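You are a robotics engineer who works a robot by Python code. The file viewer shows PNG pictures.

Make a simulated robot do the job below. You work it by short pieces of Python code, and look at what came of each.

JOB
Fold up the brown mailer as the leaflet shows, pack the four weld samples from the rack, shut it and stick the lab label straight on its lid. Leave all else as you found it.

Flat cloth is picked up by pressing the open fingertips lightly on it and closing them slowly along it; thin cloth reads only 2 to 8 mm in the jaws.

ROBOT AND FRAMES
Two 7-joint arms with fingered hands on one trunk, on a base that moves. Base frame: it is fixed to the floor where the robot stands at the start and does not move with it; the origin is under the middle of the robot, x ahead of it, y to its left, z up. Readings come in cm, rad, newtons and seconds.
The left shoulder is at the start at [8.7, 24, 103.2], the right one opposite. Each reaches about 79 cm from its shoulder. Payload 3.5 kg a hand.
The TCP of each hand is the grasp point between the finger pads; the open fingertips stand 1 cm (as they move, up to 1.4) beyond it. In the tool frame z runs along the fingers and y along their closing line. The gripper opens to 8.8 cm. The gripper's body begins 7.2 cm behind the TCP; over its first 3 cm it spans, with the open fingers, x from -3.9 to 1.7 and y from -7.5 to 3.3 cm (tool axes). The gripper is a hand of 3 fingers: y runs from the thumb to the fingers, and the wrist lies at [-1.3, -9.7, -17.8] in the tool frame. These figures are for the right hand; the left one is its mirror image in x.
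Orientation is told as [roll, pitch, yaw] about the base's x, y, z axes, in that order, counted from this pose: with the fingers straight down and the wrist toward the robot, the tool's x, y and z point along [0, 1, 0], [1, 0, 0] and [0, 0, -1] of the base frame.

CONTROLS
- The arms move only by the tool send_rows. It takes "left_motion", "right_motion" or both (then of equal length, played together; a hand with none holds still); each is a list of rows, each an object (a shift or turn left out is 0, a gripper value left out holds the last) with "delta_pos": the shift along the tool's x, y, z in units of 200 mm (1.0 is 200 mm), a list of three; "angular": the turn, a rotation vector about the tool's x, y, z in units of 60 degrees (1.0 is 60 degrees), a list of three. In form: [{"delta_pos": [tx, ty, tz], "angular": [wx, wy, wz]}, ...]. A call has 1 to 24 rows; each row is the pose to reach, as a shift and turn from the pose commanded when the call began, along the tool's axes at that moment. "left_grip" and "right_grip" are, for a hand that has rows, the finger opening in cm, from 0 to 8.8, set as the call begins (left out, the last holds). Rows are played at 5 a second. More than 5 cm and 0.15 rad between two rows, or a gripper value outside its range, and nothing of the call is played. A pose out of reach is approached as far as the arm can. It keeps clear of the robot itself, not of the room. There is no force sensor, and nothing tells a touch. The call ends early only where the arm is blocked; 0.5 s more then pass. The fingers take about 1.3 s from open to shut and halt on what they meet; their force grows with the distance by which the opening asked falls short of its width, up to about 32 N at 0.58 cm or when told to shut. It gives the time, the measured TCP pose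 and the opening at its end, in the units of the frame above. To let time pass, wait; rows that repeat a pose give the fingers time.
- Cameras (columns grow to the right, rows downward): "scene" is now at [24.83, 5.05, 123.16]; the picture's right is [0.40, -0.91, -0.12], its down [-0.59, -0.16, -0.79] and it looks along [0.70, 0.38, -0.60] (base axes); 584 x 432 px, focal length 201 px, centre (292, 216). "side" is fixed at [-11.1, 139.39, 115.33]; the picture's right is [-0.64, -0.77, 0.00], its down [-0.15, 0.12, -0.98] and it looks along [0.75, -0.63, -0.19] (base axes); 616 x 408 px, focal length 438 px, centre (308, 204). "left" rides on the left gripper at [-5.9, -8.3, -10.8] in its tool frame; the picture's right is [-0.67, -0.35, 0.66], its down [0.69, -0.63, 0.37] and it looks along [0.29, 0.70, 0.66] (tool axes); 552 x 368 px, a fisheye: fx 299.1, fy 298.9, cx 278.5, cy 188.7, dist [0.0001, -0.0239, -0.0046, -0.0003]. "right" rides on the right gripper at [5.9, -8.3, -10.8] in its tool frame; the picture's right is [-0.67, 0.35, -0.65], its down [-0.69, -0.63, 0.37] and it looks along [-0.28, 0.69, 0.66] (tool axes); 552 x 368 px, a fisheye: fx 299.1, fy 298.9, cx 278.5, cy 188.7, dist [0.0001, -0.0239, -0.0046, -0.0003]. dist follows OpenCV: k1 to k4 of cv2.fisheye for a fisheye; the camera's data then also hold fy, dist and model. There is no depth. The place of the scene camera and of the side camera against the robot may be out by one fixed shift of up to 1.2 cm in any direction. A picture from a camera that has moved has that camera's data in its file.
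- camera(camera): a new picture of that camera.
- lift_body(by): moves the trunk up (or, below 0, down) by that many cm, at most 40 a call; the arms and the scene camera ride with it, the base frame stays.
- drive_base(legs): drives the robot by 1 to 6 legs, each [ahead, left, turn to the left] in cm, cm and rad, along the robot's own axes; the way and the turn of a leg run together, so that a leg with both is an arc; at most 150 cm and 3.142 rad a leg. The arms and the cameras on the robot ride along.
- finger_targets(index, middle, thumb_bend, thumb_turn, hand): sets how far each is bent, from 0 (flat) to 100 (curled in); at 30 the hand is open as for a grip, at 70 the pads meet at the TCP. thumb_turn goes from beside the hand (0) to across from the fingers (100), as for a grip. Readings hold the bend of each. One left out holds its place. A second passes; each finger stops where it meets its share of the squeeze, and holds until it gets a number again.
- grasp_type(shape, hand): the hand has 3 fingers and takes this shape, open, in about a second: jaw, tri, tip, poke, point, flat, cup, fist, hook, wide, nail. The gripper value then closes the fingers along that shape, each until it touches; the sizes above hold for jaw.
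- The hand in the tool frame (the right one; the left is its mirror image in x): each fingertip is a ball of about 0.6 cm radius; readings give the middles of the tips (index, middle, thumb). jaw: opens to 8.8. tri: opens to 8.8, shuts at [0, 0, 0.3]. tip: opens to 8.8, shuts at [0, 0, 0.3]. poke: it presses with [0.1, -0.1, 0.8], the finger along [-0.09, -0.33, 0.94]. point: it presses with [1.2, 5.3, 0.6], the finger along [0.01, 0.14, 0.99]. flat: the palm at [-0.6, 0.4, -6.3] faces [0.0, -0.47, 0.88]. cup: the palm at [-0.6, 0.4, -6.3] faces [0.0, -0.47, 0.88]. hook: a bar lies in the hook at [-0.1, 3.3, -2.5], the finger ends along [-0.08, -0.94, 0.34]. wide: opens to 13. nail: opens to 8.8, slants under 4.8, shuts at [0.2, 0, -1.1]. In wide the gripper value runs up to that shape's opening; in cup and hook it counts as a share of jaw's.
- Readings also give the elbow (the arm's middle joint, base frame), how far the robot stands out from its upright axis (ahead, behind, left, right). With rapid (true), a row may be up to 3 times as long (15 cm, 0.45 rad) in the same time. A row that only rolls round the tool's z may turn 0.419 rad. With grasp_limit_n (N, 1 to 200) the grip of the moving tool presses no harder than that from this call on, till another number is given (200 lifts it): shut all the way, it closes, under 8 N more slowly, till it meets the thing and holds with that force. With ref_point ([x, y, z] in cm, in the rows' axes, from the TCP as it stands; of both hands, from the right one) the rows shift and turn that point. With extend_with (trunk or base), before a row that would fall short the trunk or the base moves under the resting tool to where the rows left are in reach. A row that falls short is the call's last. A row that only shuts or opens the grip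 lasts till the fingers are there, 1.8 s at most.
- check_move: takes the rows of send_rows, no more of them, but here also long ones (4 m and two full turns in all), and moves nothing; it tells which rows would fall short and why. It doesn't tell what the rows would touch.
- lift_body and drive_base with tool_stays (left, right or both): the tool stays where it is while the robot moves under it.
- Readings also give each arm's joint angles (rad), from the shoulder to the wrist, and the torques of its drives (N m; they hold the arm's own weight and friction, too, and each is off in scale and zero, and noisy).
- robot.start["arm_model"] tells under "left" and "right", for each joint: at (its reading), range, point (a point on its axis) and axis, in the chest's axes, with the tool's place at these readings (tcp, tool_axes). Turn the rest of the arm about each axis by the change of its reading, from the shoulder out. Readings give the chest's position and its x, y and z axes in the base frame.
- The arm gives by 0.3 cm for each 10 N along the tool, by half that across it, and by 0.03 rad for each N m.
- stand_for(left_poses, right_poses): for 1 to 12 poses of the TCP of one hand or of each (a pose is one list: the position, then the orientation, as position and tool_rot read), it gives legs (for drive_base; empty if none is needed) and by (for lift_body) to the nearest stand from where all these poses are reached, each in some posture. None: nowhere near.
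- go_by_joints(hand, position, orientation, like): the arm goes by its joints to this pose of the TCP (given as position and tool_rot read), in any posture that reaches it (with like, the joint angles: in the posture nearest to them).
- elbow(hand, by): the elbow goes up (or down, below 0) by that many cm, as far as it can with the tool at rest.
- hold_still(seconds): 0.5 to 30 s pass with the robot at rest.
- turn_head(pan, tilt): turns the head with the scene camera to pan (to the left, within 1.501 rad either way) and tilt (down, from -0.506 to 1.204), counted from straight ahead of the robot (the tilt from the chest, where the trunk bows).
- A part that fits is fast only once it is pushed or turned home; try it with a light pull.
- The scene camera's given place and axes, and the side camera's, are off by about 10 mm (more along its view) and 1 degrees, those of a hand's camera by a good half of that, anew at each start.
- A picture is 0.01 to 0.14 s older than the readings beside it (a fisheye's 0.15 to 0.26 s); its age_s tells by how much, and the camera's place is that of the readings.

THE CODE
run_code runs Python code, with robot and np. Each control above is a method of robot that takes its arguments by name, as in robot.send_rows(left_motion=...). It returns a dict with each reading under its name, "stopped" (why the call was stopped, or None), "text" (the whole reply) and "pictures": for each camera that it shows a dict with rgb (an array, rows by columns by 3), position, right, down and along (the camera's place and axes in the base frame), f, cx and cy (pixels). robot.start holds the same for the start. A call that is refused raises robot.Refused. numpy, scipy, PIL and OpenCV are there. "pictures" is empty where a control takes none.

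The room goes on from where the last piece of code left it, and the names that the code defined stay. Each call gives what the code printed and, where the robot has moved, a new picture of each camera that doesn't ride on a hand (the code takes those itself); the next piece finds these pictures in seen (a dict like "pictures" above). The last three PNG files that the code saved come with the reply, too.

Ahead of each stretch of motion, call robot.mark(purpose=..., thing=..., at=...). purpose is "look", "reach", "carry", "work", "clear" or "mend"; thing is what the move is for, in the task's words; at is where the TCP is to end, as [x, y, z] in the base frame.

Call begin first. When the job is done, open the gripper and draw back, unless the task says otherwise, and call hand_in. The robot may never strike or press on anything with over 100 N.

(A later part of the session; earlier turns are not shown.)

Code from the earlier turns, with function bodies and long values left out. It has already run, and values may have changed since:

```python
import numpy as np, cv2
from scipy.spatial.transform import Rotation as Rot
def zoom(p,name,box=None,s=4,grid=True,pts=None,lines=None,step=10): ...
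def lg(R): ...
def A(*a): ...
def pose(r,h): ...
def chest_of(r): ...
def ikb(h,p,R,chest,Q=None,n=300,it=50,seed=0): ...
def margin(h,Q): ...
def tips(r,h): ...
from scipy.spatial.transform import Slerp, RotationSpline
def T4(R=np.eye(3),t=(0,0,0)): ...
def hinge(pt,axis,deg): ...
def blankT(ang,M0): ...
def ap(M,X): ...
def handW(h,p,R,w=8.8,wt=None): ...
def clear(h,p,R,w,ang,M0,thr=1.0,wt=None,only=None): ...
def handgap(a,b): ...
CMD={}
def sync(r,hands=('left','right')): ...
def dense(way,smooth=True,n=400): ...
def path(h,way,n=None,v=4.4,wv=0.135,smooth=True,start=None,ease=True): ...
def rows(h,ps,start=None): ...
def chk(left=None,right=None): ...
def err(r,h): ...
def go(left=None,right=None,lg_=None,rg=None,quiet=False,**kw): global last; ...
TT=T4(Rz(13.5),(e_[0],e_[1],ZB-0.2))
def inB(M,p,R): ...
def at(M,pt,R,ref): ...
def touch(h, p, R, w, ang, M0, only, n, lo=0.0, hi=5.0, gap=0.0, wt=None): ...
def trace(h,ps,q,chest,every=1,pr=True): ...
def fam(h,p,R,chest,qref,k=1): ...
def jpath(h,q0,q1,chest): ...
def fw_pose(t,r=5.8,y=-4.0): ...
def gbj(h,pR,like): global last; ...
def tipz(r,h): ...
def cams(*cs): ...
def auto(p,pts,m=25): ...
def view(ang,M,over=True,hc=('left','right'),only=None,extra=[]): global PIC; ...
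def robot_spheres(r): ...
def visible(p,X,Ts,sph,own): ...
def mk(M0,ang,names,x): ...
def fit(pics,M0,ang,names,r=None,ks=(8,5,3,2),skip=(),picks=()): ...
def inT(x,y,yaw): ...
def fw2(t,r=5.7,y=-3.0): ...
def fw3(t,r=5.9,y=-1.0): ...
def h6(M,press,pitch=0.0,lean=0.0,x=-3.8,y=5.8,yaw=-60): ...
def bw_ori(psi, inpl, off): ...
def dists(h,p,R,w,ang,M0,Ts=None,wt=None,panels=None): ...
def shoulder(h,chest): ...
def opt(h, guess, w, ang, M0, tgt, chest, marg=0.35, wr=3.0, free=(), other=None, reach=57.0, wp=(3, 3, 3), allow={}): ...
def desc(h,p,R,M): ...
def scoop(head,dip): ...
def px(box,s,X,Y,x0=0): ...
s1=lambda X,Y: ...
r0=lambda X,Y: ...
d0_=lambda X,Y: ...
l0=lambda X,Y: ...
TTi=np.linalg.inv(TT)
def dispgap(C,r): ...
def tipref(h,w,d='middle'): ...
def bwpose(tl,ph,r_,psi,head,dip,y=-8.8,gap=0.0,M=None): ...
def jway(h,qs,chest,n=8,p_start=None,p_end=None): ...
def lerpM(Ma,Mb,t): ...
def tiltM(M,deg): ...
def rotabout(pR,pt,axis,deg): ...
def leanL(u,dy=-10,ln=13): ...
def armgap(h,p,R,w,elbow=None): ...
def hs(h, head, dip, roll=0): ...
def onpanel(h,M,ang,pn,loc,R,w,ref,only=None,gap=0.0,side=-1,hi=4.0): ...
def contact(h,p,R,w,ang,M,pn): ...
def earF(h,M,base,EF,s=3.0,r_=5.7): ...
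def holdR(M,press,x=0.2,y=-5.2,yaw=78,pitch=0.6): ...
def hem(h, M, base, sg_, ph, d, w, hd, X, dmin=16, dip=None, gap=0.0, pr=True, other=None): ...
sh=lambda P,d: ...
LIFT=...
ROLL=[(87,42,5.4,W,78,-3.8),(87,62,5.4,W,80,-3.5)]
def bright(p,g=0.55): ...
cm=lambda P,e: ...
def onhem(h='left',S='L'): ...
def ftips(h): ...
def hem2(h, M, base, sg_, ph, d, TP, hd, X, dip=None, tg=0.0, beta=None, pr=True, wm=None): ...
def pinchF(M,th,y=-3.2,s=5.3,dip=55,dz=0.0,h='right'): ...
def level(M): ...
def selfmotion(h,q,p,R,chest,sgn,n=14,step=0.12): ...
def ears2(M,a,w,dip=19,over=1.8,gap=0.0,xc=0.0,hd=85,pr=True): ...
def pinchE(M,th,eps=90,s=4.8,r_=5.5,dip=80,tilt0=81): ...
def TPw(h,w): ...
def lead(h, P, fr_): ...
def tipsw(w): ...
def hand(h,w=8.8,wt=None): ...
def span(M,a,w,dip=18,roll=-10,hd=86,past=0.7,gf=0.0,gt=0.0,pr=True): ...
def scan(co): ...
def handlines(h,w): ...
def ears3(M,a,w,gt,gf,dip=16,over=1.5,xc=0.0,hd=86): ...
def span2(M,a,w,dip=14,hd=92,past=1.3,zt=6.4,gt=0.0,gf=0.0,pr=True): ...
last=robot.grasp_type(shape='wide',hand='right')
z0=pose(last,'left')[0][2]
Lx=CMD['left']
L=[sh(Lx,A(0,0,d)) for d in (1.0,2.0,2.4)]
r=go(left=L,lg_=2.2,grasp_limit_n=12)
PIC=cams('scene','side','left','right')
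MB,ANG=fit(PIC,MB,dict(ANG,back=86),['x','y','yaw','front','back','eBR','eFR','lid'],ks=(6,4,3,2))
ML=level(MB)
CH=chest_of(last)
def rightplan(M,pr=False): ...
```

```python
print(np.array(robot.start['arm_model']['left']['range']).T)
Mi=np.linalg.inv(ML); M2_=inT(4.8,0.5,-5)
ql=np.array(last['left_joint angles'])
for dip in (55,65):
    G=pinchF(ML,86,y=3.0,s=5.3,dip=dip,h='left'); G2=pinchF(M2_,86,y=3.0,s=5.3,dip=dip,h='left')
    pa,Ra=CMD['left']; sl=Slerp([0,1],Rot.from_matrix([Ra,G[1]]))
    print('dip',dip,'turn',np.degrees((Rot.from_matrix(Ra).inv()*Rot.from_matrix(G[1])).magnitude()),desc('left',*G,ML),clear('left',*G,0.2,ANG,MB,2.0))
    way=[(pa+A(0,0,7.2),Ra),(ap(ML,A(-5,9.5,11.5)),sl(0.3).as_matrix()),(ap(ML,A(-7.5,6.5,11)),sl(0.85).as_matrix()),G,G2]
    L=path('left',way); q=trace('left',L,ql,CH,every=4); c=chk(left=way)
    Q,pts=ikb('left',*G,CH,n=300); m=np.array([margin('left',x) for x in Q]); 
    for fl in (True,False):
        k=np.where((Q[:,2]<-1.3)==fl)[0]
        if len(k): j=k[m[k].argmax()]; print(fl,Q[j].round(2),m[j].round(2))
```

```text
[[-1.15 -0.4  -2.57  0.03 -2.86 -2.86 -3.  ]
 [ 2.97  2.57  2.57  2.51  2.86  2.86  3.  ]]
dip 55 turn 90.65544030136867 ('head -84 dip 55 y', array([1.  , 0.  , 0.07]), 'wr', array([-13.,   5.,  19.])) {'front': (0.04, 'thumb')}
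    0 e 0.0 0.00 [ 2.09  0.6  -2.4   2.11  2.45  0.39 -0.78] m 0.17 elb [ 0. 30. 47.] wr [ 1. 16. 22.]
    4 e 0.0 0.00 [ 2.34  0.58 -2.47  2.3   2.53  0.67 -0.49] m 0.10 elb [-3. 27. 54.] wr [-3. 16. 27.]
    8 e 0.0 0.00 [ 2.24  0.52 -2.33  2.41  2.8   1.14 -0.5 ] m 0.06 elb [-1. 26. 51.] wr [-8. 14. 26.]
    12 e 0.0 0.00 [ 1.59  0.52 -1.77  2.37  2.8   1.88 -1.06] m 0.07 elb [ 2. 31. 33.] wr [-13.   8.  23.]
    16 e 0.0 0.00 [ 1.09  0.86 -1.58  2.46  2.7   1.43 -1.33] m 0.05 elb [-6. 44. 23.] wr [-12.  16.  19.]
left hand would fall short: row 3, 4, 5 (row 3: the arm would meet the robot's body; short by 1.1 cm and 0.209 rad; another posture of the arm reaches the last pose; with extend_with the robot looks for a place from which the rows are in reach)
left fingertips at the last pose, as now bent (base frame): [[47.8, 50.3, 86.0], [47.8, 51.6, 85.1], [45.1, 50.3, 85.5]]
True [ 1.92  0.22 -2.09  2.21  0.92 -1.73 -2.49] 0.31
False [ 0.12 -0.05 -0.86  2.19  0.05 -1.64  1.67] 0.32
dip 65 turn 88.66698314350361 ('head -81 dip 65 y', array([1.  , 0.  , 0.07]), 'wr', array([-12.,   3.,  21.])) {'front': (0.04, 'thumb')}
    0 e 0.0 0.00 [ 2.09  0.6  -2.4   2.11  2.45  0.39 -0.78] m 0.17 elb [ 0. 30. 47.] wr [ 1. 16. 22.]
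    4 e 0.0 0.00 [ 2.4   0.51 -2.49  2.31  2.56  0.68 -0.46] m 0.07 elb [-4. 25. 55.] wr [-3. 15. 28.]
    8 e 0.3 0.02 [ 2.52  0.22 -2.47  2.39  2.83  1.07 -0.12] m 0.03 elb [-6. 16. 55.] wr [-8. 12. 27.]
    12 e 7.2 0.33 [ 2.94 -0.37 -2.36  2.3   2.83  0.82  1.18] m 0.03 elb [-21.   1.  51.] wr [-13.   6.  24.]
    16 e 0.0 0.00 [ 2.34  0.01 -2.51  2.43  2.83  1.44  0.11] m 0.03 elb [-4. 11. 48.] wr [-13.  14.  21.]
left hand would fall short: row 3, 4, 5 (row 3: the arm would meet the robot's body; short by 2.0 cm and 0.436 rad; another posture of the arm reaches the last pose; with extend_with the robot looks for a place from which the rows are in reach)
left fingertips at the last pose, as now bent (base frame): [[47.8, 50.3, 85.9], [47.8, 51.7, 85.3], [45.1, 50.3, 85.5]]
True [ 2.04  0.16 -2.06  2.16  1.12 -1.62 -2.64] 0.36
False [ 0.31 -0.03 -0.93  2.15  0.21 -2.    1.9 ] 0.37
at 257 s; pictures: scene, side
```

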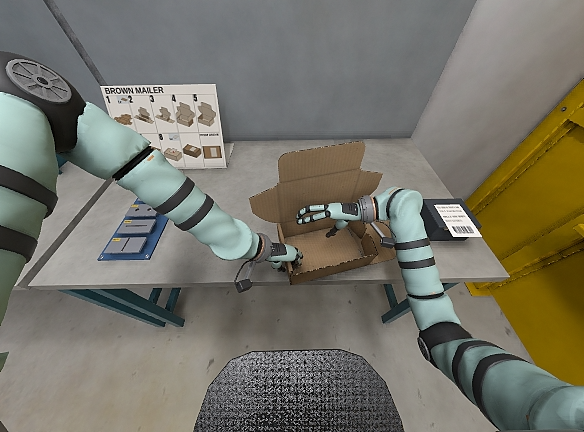

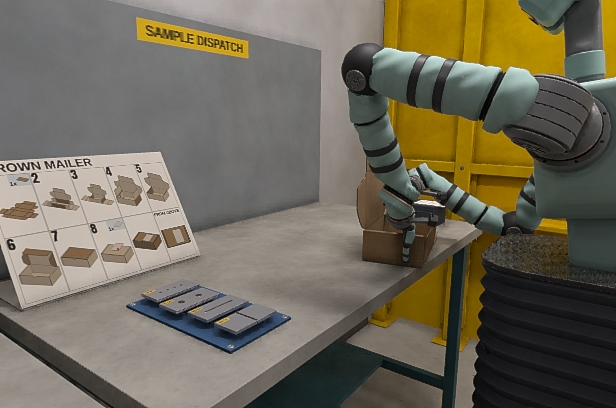

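```python
print(robot.start['left_joint angles'],robot.start['right_joint angles'])
Rrel=ML[:3,:3].T@CMD['left'][1]; print(desc('left',*CMD['left'],ML),ap(np.linalg.inv(ML),pose(last,'left')[0]))
def holdL(M,z=1.25,x=-3.4): return inB(M,A(x,11.1,z),Rrel)
for x,y,yaw in [(4.3,3,-3),(4.8,0.5,-5),(4.3,0,-3),(3.8,1,0),(6,2,-10)]:
    M=inT(x,y,yaw); G=holdL(M); print((x,y,yaw),'flap tip front corner',ap(TTi@M,[-6.85,-27.75,0]).round(1),'contact',ap(TTi@M,[-5.9,-25,0]).round(1))
    q=trace('left',path('left',[holdL(ML),G]),ql,CH,every=20); c=chk(left=[holdL(ML),G])
```

```text
[-0.372, 1.662, 1.587, 2.176, 2.588, -2.154, 1.433] [2.532, 0.864, -1.316, 2.026, -2.086, 1.984, -2.072]
('head -88 dip 86 y', array([ 0.04, -1.  ,  0.07]), 'wr', array([ 1., 16., 19.])) [-3.47 10.96  2.27]
(4.3, 3, -3) flap tip front corner [ -4.  -24.4   0.1] contact [ -2.9 -21.7   0.1]
    0 e 0.0 0.00 [ 1.97  0.61 -2.38  2.05  2.41  0.38 -0.84] m 0.18 elb [ 1. 31. 44.] wr [ 1. 17. 18.]
    3 e 0.0 0.00 [ 1.44  1.12 -1.81  2.06  1.87 -0.39 -0.57] m 0.45 elb [-5. 47. 35.] wr [ 3. 25. 18.]
every row is in reach
left fingertips at the last pose, as now bent (base frame): [[48.0, 59.9, 81.4], [49.5, 60.0, 81.4], [47.9, 62.6, 81.2]]
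(4.8, 0.5, -5) flap tip front corner [ -4.4 -26.5   0.1] contact [ -3.3 -23.9   0.1]
    0 e 0.0 0.00 [ 1.97  0.61 -2.38  2.04  2.41  0.37 -0.84] m 0.18 elb [ 1. 31. 43.] wr [ 1. 17. 18.]
    3 e 0.0 0.00 [ 1.44  1.04 -1.77  2.01  1.9  -0.43 -0.56] m 0.51 elb [-4. 46. 34.] wr [ 4. 23. 18.]
every row is in reach
left fingertips at the last pose, as now bent (base frame): [[49.4, 57.8, 81.4], [50.9, 57.9, 81.4], [49.4, 60.5, 81.2]]
(4.3, 0, -3) flap tip front corner [ -4.  -27.4   0.1] contact [ -2.9 -24.7   0.1]
    0 e 0.0 0.00 [ 1.97  0.61 -2.38  2.04  2.42  0.38 -0.84] m 0.18 elb [ 1. 31. 44.] wr [ 1. 17. 18.]
    3 e 0.0 0.00 [ 1.63  0.98 -2.01  2.05  1.81 -0.2  -0.48] m 0.47 elb [-2. 43. 37.] wr [ 3. 22. 18.]
every row is in reach
left fingertips at the last pose, as now bent (base frame): [[48.7, 57.0, 81.4], [50.2, 57.1, 81.4], [48.6, 59.7, 81.2]]
(3.8, 1, 0) flap tip front corner [ -3.1 -26.7   0.1] contact [ -2.1 -24.    0.1]
    0 e 0.0 0.00 [ 1.98  0.6  -2.39  2.05  2.43  0.39 -0.85] m 0.18 elb [ 1. 31. 44.] wr [ 1. 17. 18.]
    3 e 0.0 0.00 [ 1.83  0.9  -2.3   2.1   1.99  0.08 -0.69] m 0.27 elb [-1. 40. 42.] wr [ 1. 23. 18.]
every row is in reach
left fingertips at the last pose, as now bent (base frame): [[47.5, 57.5, 81.4], [49.0, 57.8, 81.4], [47.3, 60.3, 81.2]]
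(6, 2, -10) flap tip front corner [ -5.6 -24.1   0.1] contact [ -4.2 -21.6   0.1]
    0 e 0.0 0.00 [ 1.97  0.61 -2.38  2.04  2.42  0.38 -0.84] m 0.18 elb [ 1. 31. 44.] wr [ 1. 17. 18.]
    4 e 0.0 0.00 [ 1.24  1.05 -1.48  1.89  2.09 -0.74 -0.74] m 0.62 elb [-6. 47. 30.] wr [ 7. 24. 18.]
every row is in reach
left fingertips at the last pose, as now bent (base frame): [[51.0, 59.9, 81.4], [52.5, 59.9, 81.4], [51.2, 62.7, 81.2]]
at 257 s; pictures: scene, side
```

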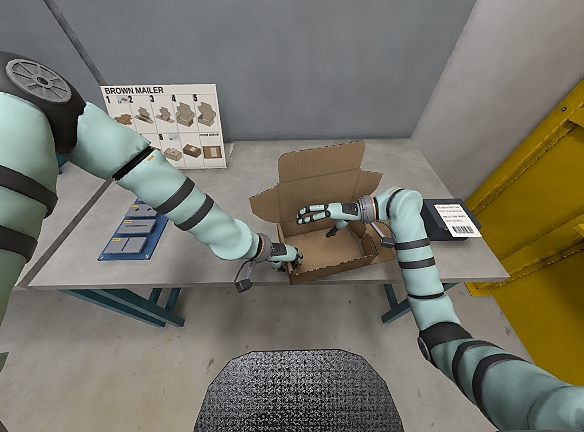

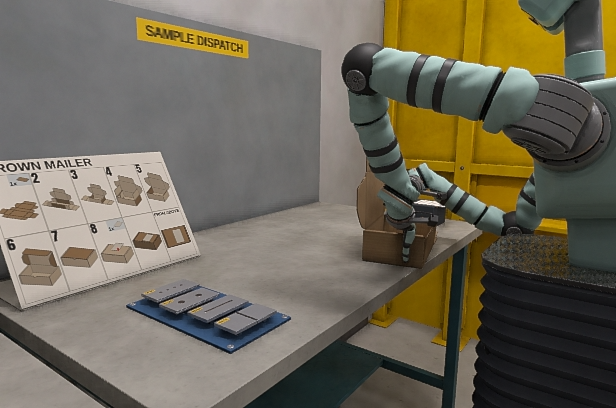

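```python
Mt=inT(5.2,2.0,-6); eL=A(0.15,0.05,0.07); eR=A(-0.25,-0.05,-0.03)
def midM(Ma,Mb,u,ref=A(-3.4,11.1,0)):
    Rm=Slerp([0,1],Rot.from_matrix([Ma[:3,:3],Mb[:3,:3]]))(u).as_matrix(); return T4(Rm,ap(Ma,ref)*(1-u)+ap(Mb,ref)*u-Rm@ref)
Rs_=hs('right',88,38,6)
S0=at(Mt,A(0,-15.3,5.0),Rs_,A(0,0,0.3)); S1=at(Mt,A(0,-6.4,4.8),Rs_,A(0,0,0.3)); Sup=at(Mt,A(-1.0,-16.0,12.0),Rs_,A(0,0,0.3))
pa,Ra=CMD['right']; sl=Slerp([0,1],Rot.from_matrix([Ra,S0[1]]))
R1_=path('right',[(ap(ML,A(-1.5,-1.5,13.6)),sl(0.3).as_matrix()),(ap(ML,A(-5.5,-6.5,13.4)),sl(0.72).as_matrix()),Sup])
lp=(*holdL(ML),0.8)
for i,(p,R) in enumerate(R1_): print(i,ap(TTi,p).round(1),clear('right',p,R,8.8,ANG,MB,1.5),'disp %.1f'%armgap('right',p,R,8.8),handgap(lp,(p,R,8.8))[0])
for u in (0,.25,.5,.75,1): print(u,clear('right',*Sup,8.8,ANG,midM(ML,Mt,u),2.5))
print(clear('right',*S0,8.8,ANG,Mt,2.0)); print(clear('right',*S1,8.8,dict(ANG,eFR=156,eBR=156),Mt,2.0))
q=trace('right',R1_+path('right',[S0,S1],start=Sup),np.array(last['right_joint angles']),CH,every=4)
c=chk(right=R1_+[S0,S1])
```

```text
0 [ 9.1 -2.3 11.8] {} disp 13.5 6.7
1 [ 8.5 -3.7 12.7] {} disp 13.2 8.1
2 [ 8.  -5.  13.4] {} disp 13.1 9.3
3 [ 7.4 -6.2 13.7] {} disp 13.1 10.3
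4 [ 6.9 -7.5 13.7] {} disp 13.1 11.2
5 [ 6.3 -8.8 13.7] {} disp 13.2 12.2
6 [  5.8 -10.   13.6] {} disp 13.7 13.2
7 [  5.3 -11.1  13.6] {} disp 14.5 14.2
8 [  4.7 -12.   13.5] {} disp 15.5 15.1
9 [  4.1 -12.8  13.3] {} disp 15.8 15.8
10 [  3.5 -13.4  13. ] {} disp 16.1 16.5
11 [  2.8 -13.9  12.5] {} disp 16.6 16.7
12 [  2.5 -14.   12.3] {} disp 16.9 16.7
0 {}
0.25 {}
0.5 {}
0.75 {}
1 {}
{}
{'back': (1.75, 'middle'), 'eFR': (0.06, 'thumb'), 'eBR': (-0.31, 'index')}
    0 e 0.0 0.00 [ 0.47  0.27 -0.04  1.8   2.05 -1.68 -0.43] m 0.67 elb [-17. -27.   7.] wr [  9. -21.  19.]
    4 e 0.0 0.00 [ 0.26  0.44  0.    2.07  1.88 -1.35 -0.02] m 0.45 elb [-23. -33.   7.] wr [  2. -26.  20.]
    8 e 0.0 0.00 [ 0.06  0.56  0.06  2.27  1.61 -1.16  0.51] m 0.24 elb [-29. -36.   8.] wr [ -4. -29.  21.]
    12 e 0.0 0.00 [-0.08  0.6   0.07  2.44  1.3  -1.18  1.13] m 0.07 elb [-33. -37.   9.] wr [ -9. -28.  21.]
    16 e 0.0 0.00 [-0.05  0.36 -0.21  2.26  0.96 -1.06  1.  ] m 0.25 elb [-33. -30.   6.] wr [ -7. -21.  14.]
    17 e 0.0 0.00 [-0.02  0.32 -0.26  2.26  0.88 -1.07  1.04] m 0.25 elb [-32. -29.   5.] wr [ -7. -19.  14.]
every row is in reach
right fingertips at the last pose, as now bent (base frame): [[59.9, 44.9, 85.8], [60.4, 44.1, 84.6], [50.2, 42.8, 84.7]]
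at 257 s; pictures: scene, side
```

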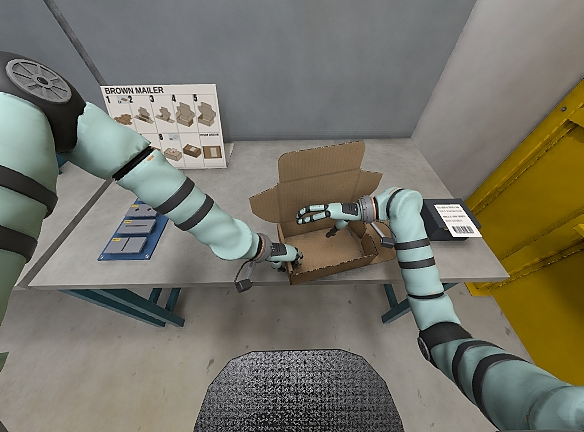

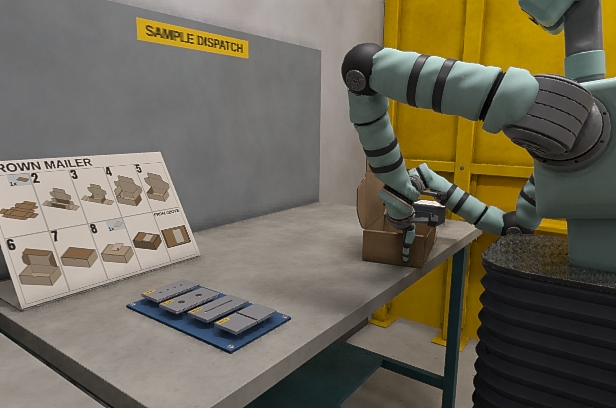

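```python
G0=cm(holdL(ML,z=1.05),eL)
robot.mark(purpose='reach',thing='left hem of the brown mailer, as a hold',at=[float(x) for x in G0[0]])
r=go(left=[sh(G0,A(0,0,0.3)),G0])
Rr=path('right',[(ap(ML,A(-1.5,-1.5,13.6)),sl(0.3).as_matrix()),(ap(ML,A(-5.5,-6.5,13.4)),sl(0.72).as_matrix()),Sup,cm(S0,eR)]); n=len(Rr); print(n)
us=np.r_[0,0,0,(1-np.cos(np.linspace(0,np.pi,11)[1:]))/2]; us=np.r_[us,np.ones(n-len(us))]
Ms=[midM(ML,Mt,u) for u in us]; L=[cm(holdL(M,z=1.05),eL) for M in Ms]
print([min([v[0] for v in clear('right',p,R,8.8,ANG,M,9).values()]) for (p,R),M in zip(Rr,Ms)])
c=chk(left=L,right=Rr)
if 'every row' in c['text']:
    robot.mark(purpose='carry',thing='brown mailer, right side wall over the bench edge',at=[float(x) for x in L[-1][0]])
    r=go(left=L,right=Rr,lg_=0.0,grasp_limit_n=200)
    PIC=cams('scene','side','left','right')
    MB,ANG=fit(PIC,Mt,ANG,['x','y','yaw','front','back','eBR','eFR','lid'],ks=(8,5,3,2)); ML=level(MB)
    view(ANG,MB)
```

```text
left t 257.8 err [-0.05  0.09  0.31] [0.11 0.13 0.04] w 2.01 q [1.969, 0.599, -2.354, 2.066, 2.569, 0.408, -0.983] tips [[-0.45, 1.65, 0.33], [0.93, 1.73, 0.34], [0.0, -1.68, 0.27]]
15
[3.66, 3.95, 4.27, 3.87, 3.11, 2.71, 2.66, 2.76, 3.26, 3.08, 2.63, 2.64, 2.91, 2.57, 2.41]
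every row is in reach
left fingertips at the last pose, as now bent (base frame): [[49.5, 59.1, 81.0], [51.0, 59.2, 81.0], [49.4, 62.4, 80.8]]
right fingertips at the last pose, as now bent (base frame): [[61.3, 36.1, 86.0], [61.8, 35.4, 84.9], [51.6, 34.0, 84.9]]
left t 261.2 err [ 0.19 -0.14  0.22] [0.14 0.14 0.08] w 0.19 q [1.655, 1.007, -2.047, 1.991, 2.349, -0.262, -1.038] tips [[-0.5, 0.81, 0.27], [1.25, 0.64, 0.32], [0.02, -0.8, 0.21]]
right t 261.2 err [-0.36  0.1  -0.11] [ 0.1   0.1  -0.03] w 9.13 q [-0.127, 0.206, 0.122, 2.262, 1.318, -1.311, 0.73] tips [[0.5, 4.9, 0.17], [-0.88, 5.09, 0.34], [0.01, -5.07, -0.02]]
in T [6.51 2.26 0.1 ] rpy [ 0.   0.  -0.2] {'front': 80.6, 'back': 94.3, 'eBR': 75.9, 'eFR': 82.0, 'eBL': 89.0, 'eFL': 89.0, 'lid': -8.3, 'sL': 90.0, 'bL': 90.0, 'iL': 90.0} med 0.97
at 261 s; pictures: scene, side, a.png, b.png, c.png
```

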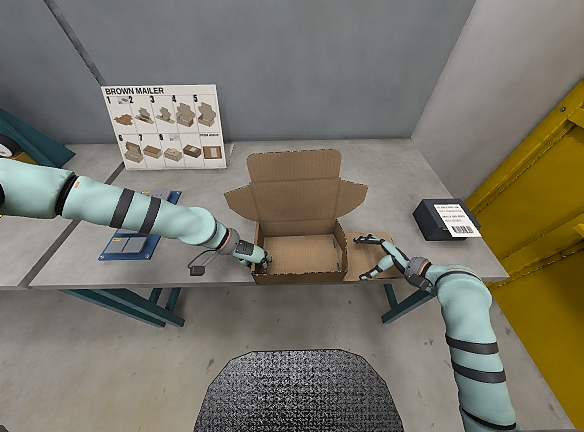

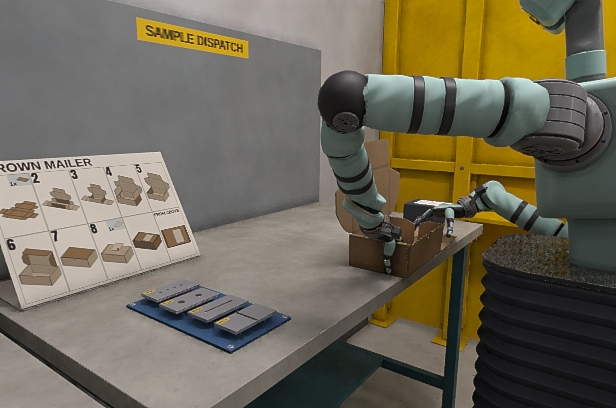

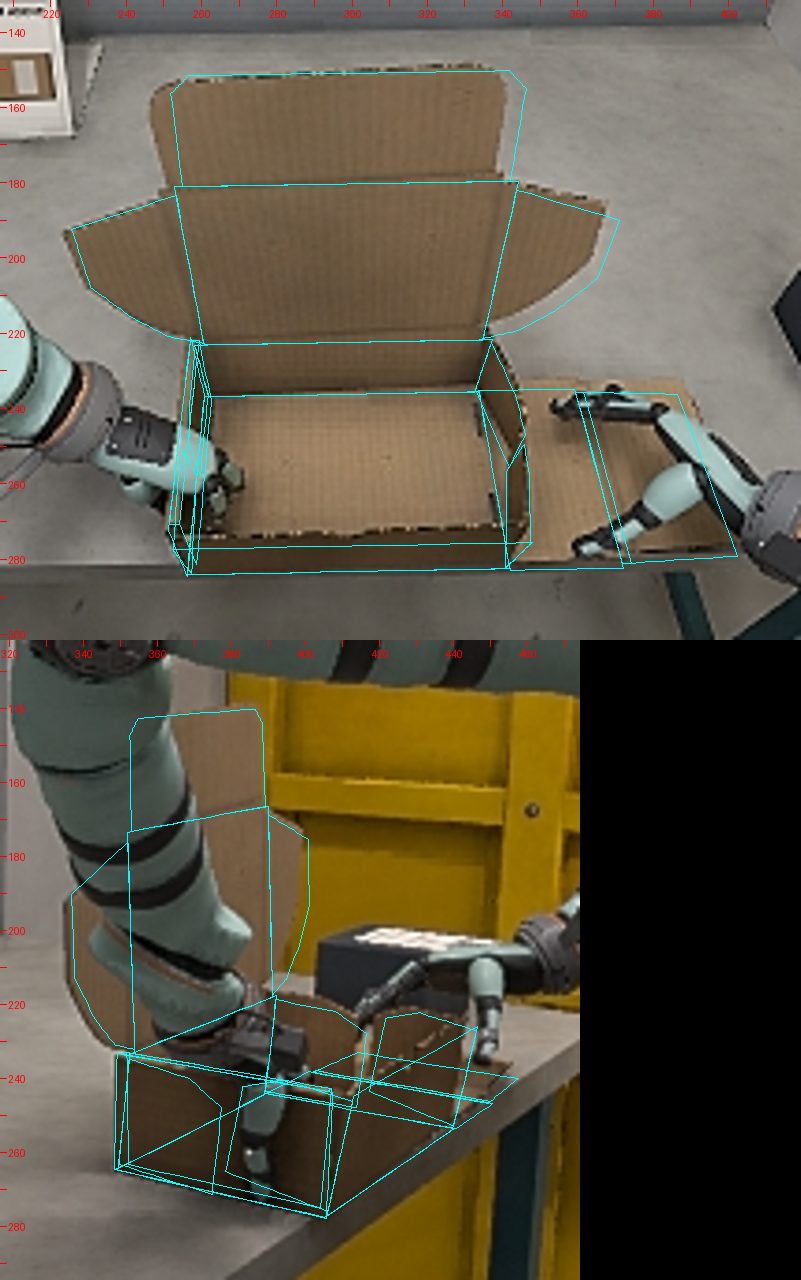

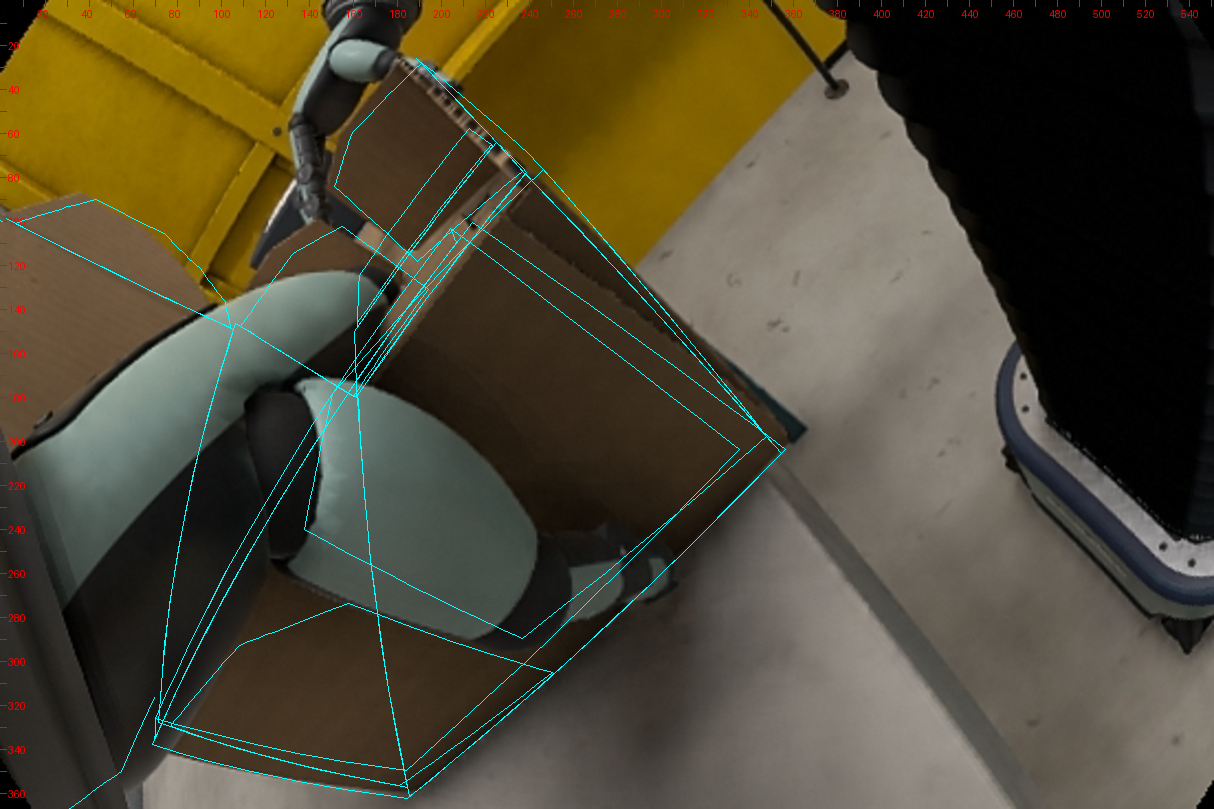

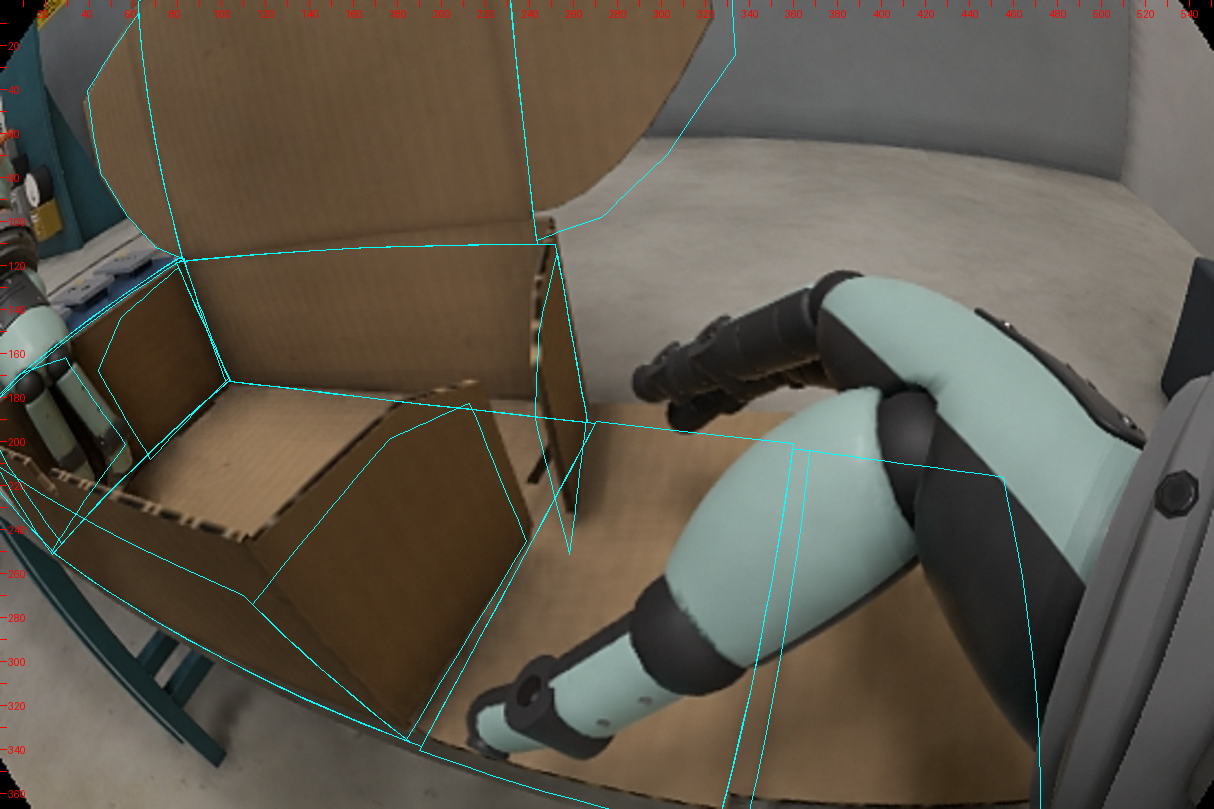

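```python
a0=dict(ANG,front=85.5,back=89,lid=0,eBR=75,eFR=81)
MB,ANG=fit(PIC,MB,a0,['x','y','z','yaw','rol','pit','front','back','eBR','eFR','lid','sR'],ks=(8,5,3,2)); ML=level(MB)
print(ap(TTi@MB,[[-7.43,11.4,0],[7.43,11.4,0],[-7.43,-11.4,0],[7.43,-11.4,0]]).round(2), ap(TTi@blankT(ANG,MB)['iR'],[[-6.85,-27.75,0],[6.85,-27.75,0]]).round(2))
print(desc('left',*pose(last,'left'),MB),ap(np.linalg.inv(MB),tips(last,'left')).round(2))
view(ANG,MB)
```

```text
in T [6.45 2.05 0.42] rpy [-2.87  0.   -0.18] {'front': 86.0, 'back': 91.0, 'eBR': 74.5, 'eFR': 80.3, 'eBL': 89.0, 'eFL': 89.0, 'lid': -2.8, 'sL': 90.0, 'bL': 90.0, 'iL': 90.0, 'sR': -0.1} med 0.56
[[-0.94 13.46 -0.15]
 [13.92 13.41 -0.15]
 [-1.02 -9.31  0.99]
 [13.84 -9.36  0.99]] [[ -0.49 -25.65   1.78]
 [ 13.21 -25.69   1.78]]
('head -109 dip 89 y', array([-0.06, -1.  ,  0.02]), 'wr', array([ 5., 24., 18.])) [[-4.06 10.3   1.19]
 [-2.3  10.36  1.12]
 [-3.45 11.87  1.22]]
at 261 s; pictures: a.png, b.png, c.png
```

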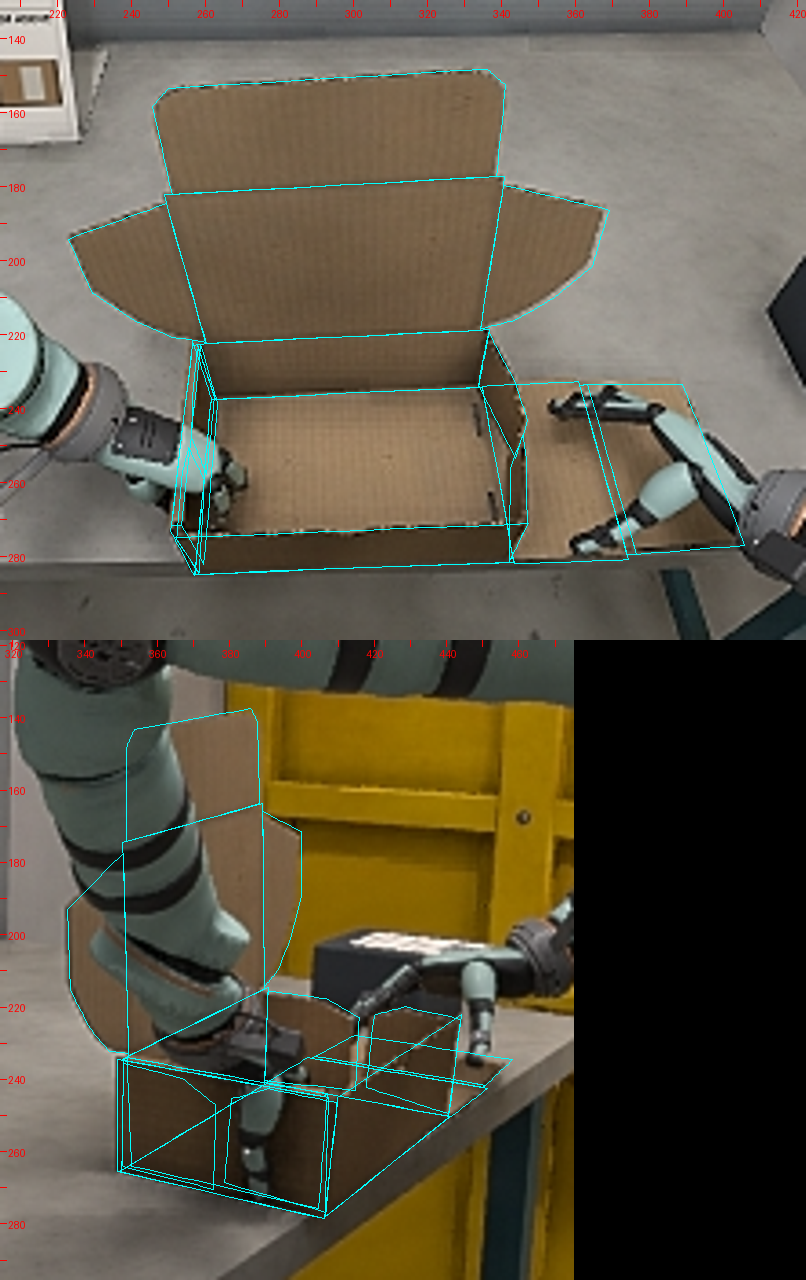

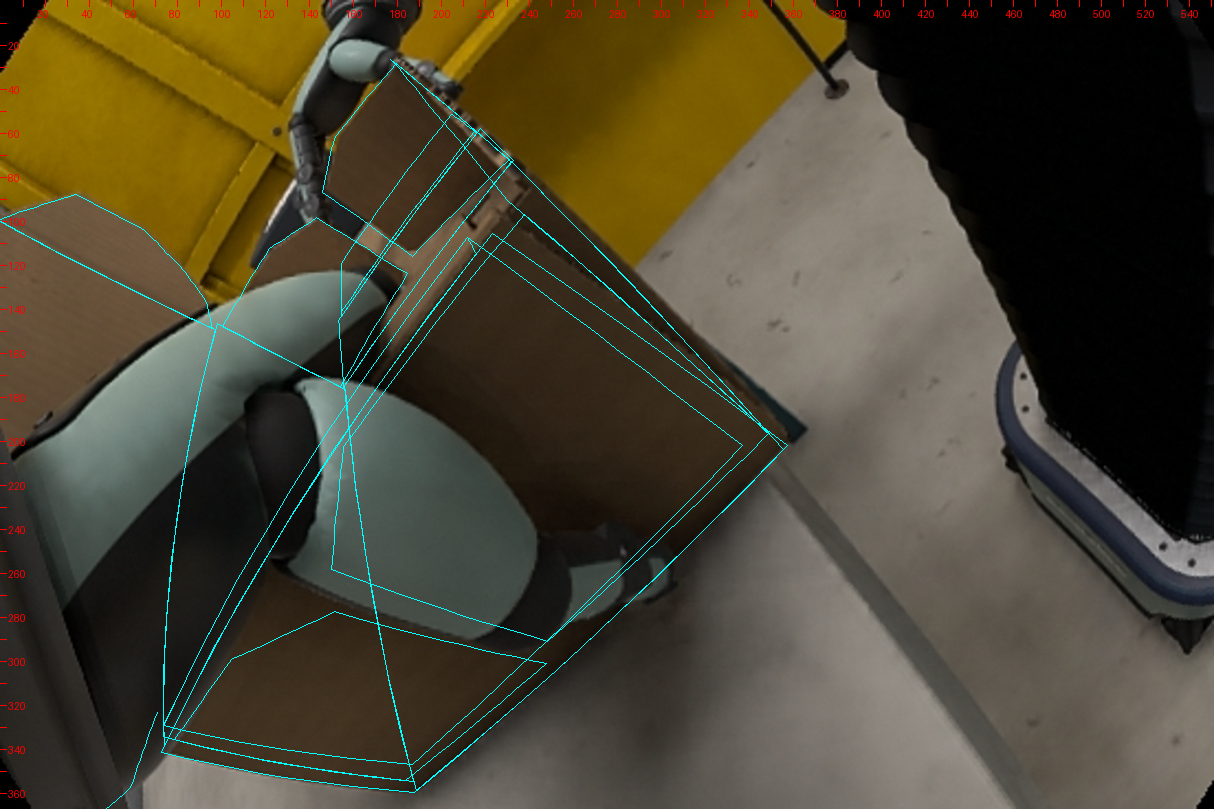

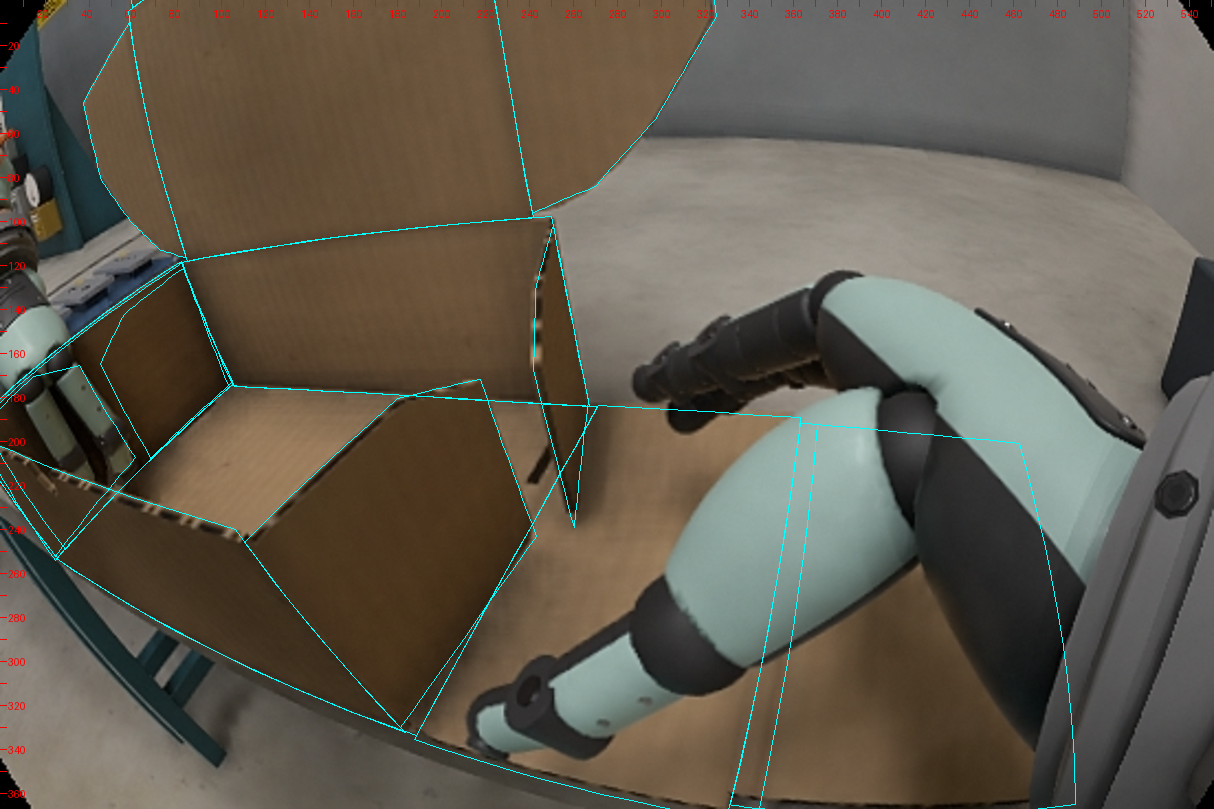

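```python
Mt=inT(5.0,2.0,-5.5)
Mgoal=Mt@hinge((0,11.5,0),(1,0,0),0.6)@T4(t=(0,0,-0.1))
D=Mgoal@np.linalg.inv(MB); pL,RL=CMD['left']; GL=(ap(D,pL),D[:3,:3]@RL)
GL=(np.r_[GL[0][:2],pL[2]-0.1],GL[1]); print(ap(TTi,pL),ap(TTi,GL[0]),np.degrees(lg(TT[:3,:3].T@D[:3,:3]@TT[:3,:3])))
L=path('left',[GL],n=4)
S1=cm(at(Mt,A(-0.1,-6.4,4.8),Rs_,A(0,0,0.3)),eR); S2=cm(at(Mt,A(-0.3,-14.5,5.6),Rs_,A(0,0,0.3)),eR)
base=dict(ANG,eBR=88,eFR=86,sR=0,lid=0,back=89)
LF=[(0,0,5.0,50,-5.9,11,0.5),(16,12,5.4,50,-5.8,15,0),(39,20,5.9,54,-5.6,19,0),(60,27,6.3,64,-5.0,20,0),(76,32,6.5,74,-4.2,21,0)]
LP=[hem('right',Mt,base,s_,ph,d,7.2,hd,X,dip=dp,gap=g) for s_,ph,d,hd,X,dp,g in LF]
pre=sh(LP[0],Mt[:3,:3]@A(-0.5,-0.5,-1.0)); sl=Slerp([0,1],Rot.from_matrix([S2[1],pre[1]]))
way=[S2,(ap(Mt,A(-4.5,-20,6.3)),sl(0.2).as_matrix()),(ap(Mt,A(-11,-26,3.0)),sl(0.55).as_matrix()),(ap(Mt,A(-12,-29,-4.0)),sl(0.88).as_matrix()),cm(pre,eR)]
Rin=path('right',[S1],v=3.0,n=4); Rout=path('right',way,start=S1)
for i,(p,R) in enumerate(Rout): print(i,ap(TTi,p).round(1),clear('right',p,R,8.0,base,Mt,2.0),'wr',ap(TTi,p+R@A(-1.3,-9.7,-17.8)).round(0),'cam',ap(TTi,p+R@A(5.9,-8.3,-10.8)).round(0))
q=trace('right',Rin+Rout,np.array(last['right_joint angles']),CH,every=4)
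c=chk(left=L); c=chk(right=[S1]+Rout)
```

```text
[ 2.82 13.38  1.08] [ 2.43 13.56  0.98] [ 3.47 -0.18 -5.32]
(0, 0, 5.0, 7.2) dip 11 thumb gap 9.71 at 14.8 tcp [ -6.7 -25.7  -6.2] {'iR': (0.5, 'middle')} 
(16, 12, 5.4, 7.2) dip 15 thumb gap 7.17 at 13.4 tcp [ -6.8 -25.8   0.3] {'iR': (0.0, 'index')} 
(39, 20, 5.9, 7.2) dip 19 thumb gap 5.62 at 11.2 tcp [ -6.7 -23.1   6.2] {'iR': (-0.0, 'index')} 
(60, 27, 6.3, 7.2) dip 20 thumb gap 3.31 at 9.2 tcp [ -5.9 -18.3  10. ] {'iR': (0.0, 'index')} 
(76, 32, 6.5, 7.2) dip 21 thumb gap 1.12 at 7.7 tcp [ -4.9 -13.7  11.1] {'iR': (0.0, 'index')} 
0 [ 4.5 -6.7  5.3] {'back': (1.69, 'middle'), 'eFR': (-0.98, 'thumb'), 'eBR': (-0.69, 'middle')} wr [ -7. -21.  15.] cam [ -5. -11.  16.]
1 [  3.9 -10.9   5.7] {'eFR': (0.97, 'thumb'), 'eBR': (0.5, 'index')} wr [ -7. -25.  15.] cam [ -5. -15.  16.]
2 [  2.4 -14.6   6.1] {} wr [-10. -29.  15.] cam [ -8. -19.  16.]
3 [ -0.1 -16.5   6.4] {} wr [-13. -30.  14.] cam [-11. -21.  15.]
4 [ -2.1 -18.1   6.4] {} wr [-16. -32.  12.] cam [-14. -22.  14.]
5 [ -4.3 -19.6   5.8] {} wr [-19. -33.  10.] cam [-17. -23.  12.]
6 [ -6.6 -21.1   4.8] {} wr [-21. -35.   8.] cam [-20. -25.   9.]
7 [ -8.2 -22.5   3.5] {} wr [-23. -36.   5.] cam [-22. -26.   6.]
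8 [ -8.8 -23.6   2.1] {} wr [-24. -37.   2.] cam [-23. -27.   3.]
9 [ -9.3 -24.6   0.2] {} wr [-24. -39.  -2.] cam [-24. -28.  -1.]
10 [ -9.6 -25.5  -2. ] {} wr [-24. -40.  -5.] cam [-24. -29.  -5.]
11 [ -9.5 -25.6  -4.4] {} wr [-23. -40.  -9.] cam [-23. -30.  -9.]
12 [ -6.1 -24.4  -6.3] {'iR': (1.16, 'middle')} wr [-19. -39. -12.] cam [-19. -29. -12.]
13 [ -4.3 -23.6  -7.1] {'iR': (1.34, 'middle')} wr [-17. -38. -13.] cam [-17. -28. -13.]
    0 e 0.0 0.00 [-0.1   0.23  0.06  2.26  1.25 -1.26  0.78] m 0.26 elb [-35. -28.   5.] wr [ -8. -26.  14.]
    4 e 0.0 0.00 [-0.04  0.31 -0.17  2.26  1.   -1.13  0.96] m 0.25 elb [-33. -29.   5.] wr [ -7. -21.  15.]
    8 e 0.0 0.00 [-0.45  0.58  0.06  2.31  1.61 -0.61  0.03] m 0.20 elb [-44. -37.  12.] wr [-16. -32.  12.]
    12 e 0.0 0.00 [-0.52  0.05  0.44  1.97  2.51 -1.41 -0.95] m 0.35 elb [-47. -22.   9.] wr [-24. -37.   2.]
    16 e 1.2 0.06 [-0.1  -0.04  0.73  1.27  2.83 -2.22 -1.2 ] m 0.03 elb [-35. -21.   4.] wr [-19. -39. -12.]
    17 e 1.0 0.05 [-0.03 -0.04  0.75  1.19  2.83 -2.27 -1.23] m 0.03 elb [-33. -21.   4.] wr [-17. -38. -13.]
every row is in reach
left fingertips at the last pose, as now bent (base frame): [[48.8, 60.0, 80.8], [50.5, 60.2, 80.8], [49.2, 61.6, 80.9]]
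every row is in reach
right fingertips at the last pose, as now bent (base frame): [[51.2, 24.3, 77.7], [52.5, 23.7, 77.9], [50.6, 22.3, 67.9]]
at 261 s; pictures: scene, side
```

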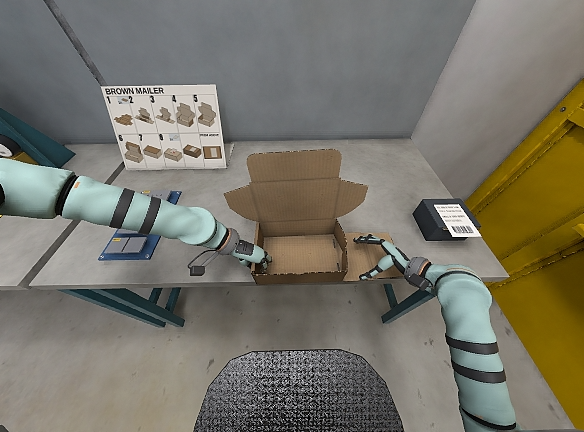

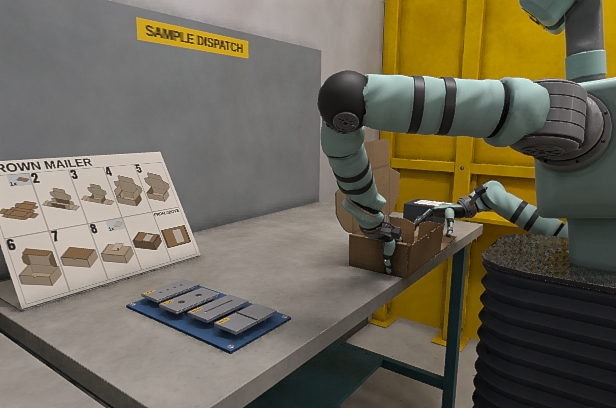

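```python
S1=cm(at(Mt,A(-0.1,-4.9,4.8),Rs_,A(0,0,0.3)),eR)
print(clear('right',*S1,7.2,dict(base,eFR=158,eBR=158),Mt,1.5),handgap((*GL,0.8),(*S1,7.2)))
robot.mark(purpose='carry',thing='brown mailer, right side wall over the bench edge',at=[float(x) for x in GL[0]])
S0b=sh(CMD['right'],Mt[:3,:3]@A(0,0.5,0))
r=go(left=L,right=path('right',[S0b],n=4),rg=7.2)
robot.mark(purpose='work',thing='right ears of the brown mailer, folded in',at=[float(x) for x in S1[0]])
r=go(right=path('right',[S1],v=3.0,n=4))
P_in=cams('scene','right')
Rout=path('right',way)
robot.mark(purpose='reach',thing='right side wall of the brown mailer',at=[float(x) for x in pre[0]])
r=go(right=Rout)
PIC=cams('scene','side','left')
MB,ANG=fit(PIC,Mt,base,['x','y','z','yaw','rol','pit','front','back','eBR','eFR','lid','sR'],ks=(8,5,3,2)); ML=level(MB)
view(ANG,MB,hc=('left',)); zoom(P_in['scene'],'c.png',(240,195,420,300),7)
```

```text
{'eFR': (0.48, 'thumb'), 'eBR': (-0.02, 'index')} (12.1, 'middle', 'thumb')
left t 262.5 err [0.25 0.01 0.31] [-0.04  0.02  0.35] w 0.19 q [1.7, 0.972, -2.07, 1.979, 2.344, -0.335, -1.023] tips [[-0.5, 0.81, 0.27], [1.15, 0.68, 0.23], [0.02, -0.8, 0.21]]
right t 262.5 err [-0.18  0.05  0.06] [-0.06  0.02 -0.1 ] w 7.29 q [-0.134, 0.26, 0.079, 2.272, 1.285, -1.248, 0.761] tips [[0.49, 4.22, 0.42], [-0.9, 4.11, 0.28], [0.07, -3.85, 0.32]]
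right t 264.5 err [-0.16 -0.03 -0.09] [-0.17 -0.   -0.15] w 7.23 q [-0.047, 0.199, -0.241, 2.262, 0.876, -1.148, 0.97] tips [[0.47, 3.95, 0.33], [-0.87, 3.93, 0.4], [0.0, -3.78, 0.41]]
right t 268.4 err [-0.11 -0.05 -0.1 ] [ 0.25 -0.17 -0.02] w 7.25 q [-0.093, 0.716, -0.576, 1.175, -0.354, 1.754, -0.178] tips [[0.48, 4.22, 0.35], [-0.99, 4.19, 0.38], [0.01, -4.21, 0.16]]
in T [4.53 2.18 0.02] rpy [-0.09 -0.19 -7.76] {'front': 83.2, 'back': 89.7, 'eBR': 92.2, 'eFR': 92.3, 'eBL': 89.0, 'eFL': 89.0, 'lid': -1.5, 'sL': 90.0, 'bL': 90.0, 'iL': 90.0, 'sR': 1.0} med 0.6
at 268 s; pictures: scene, side, a.png, b.png, c.png
```

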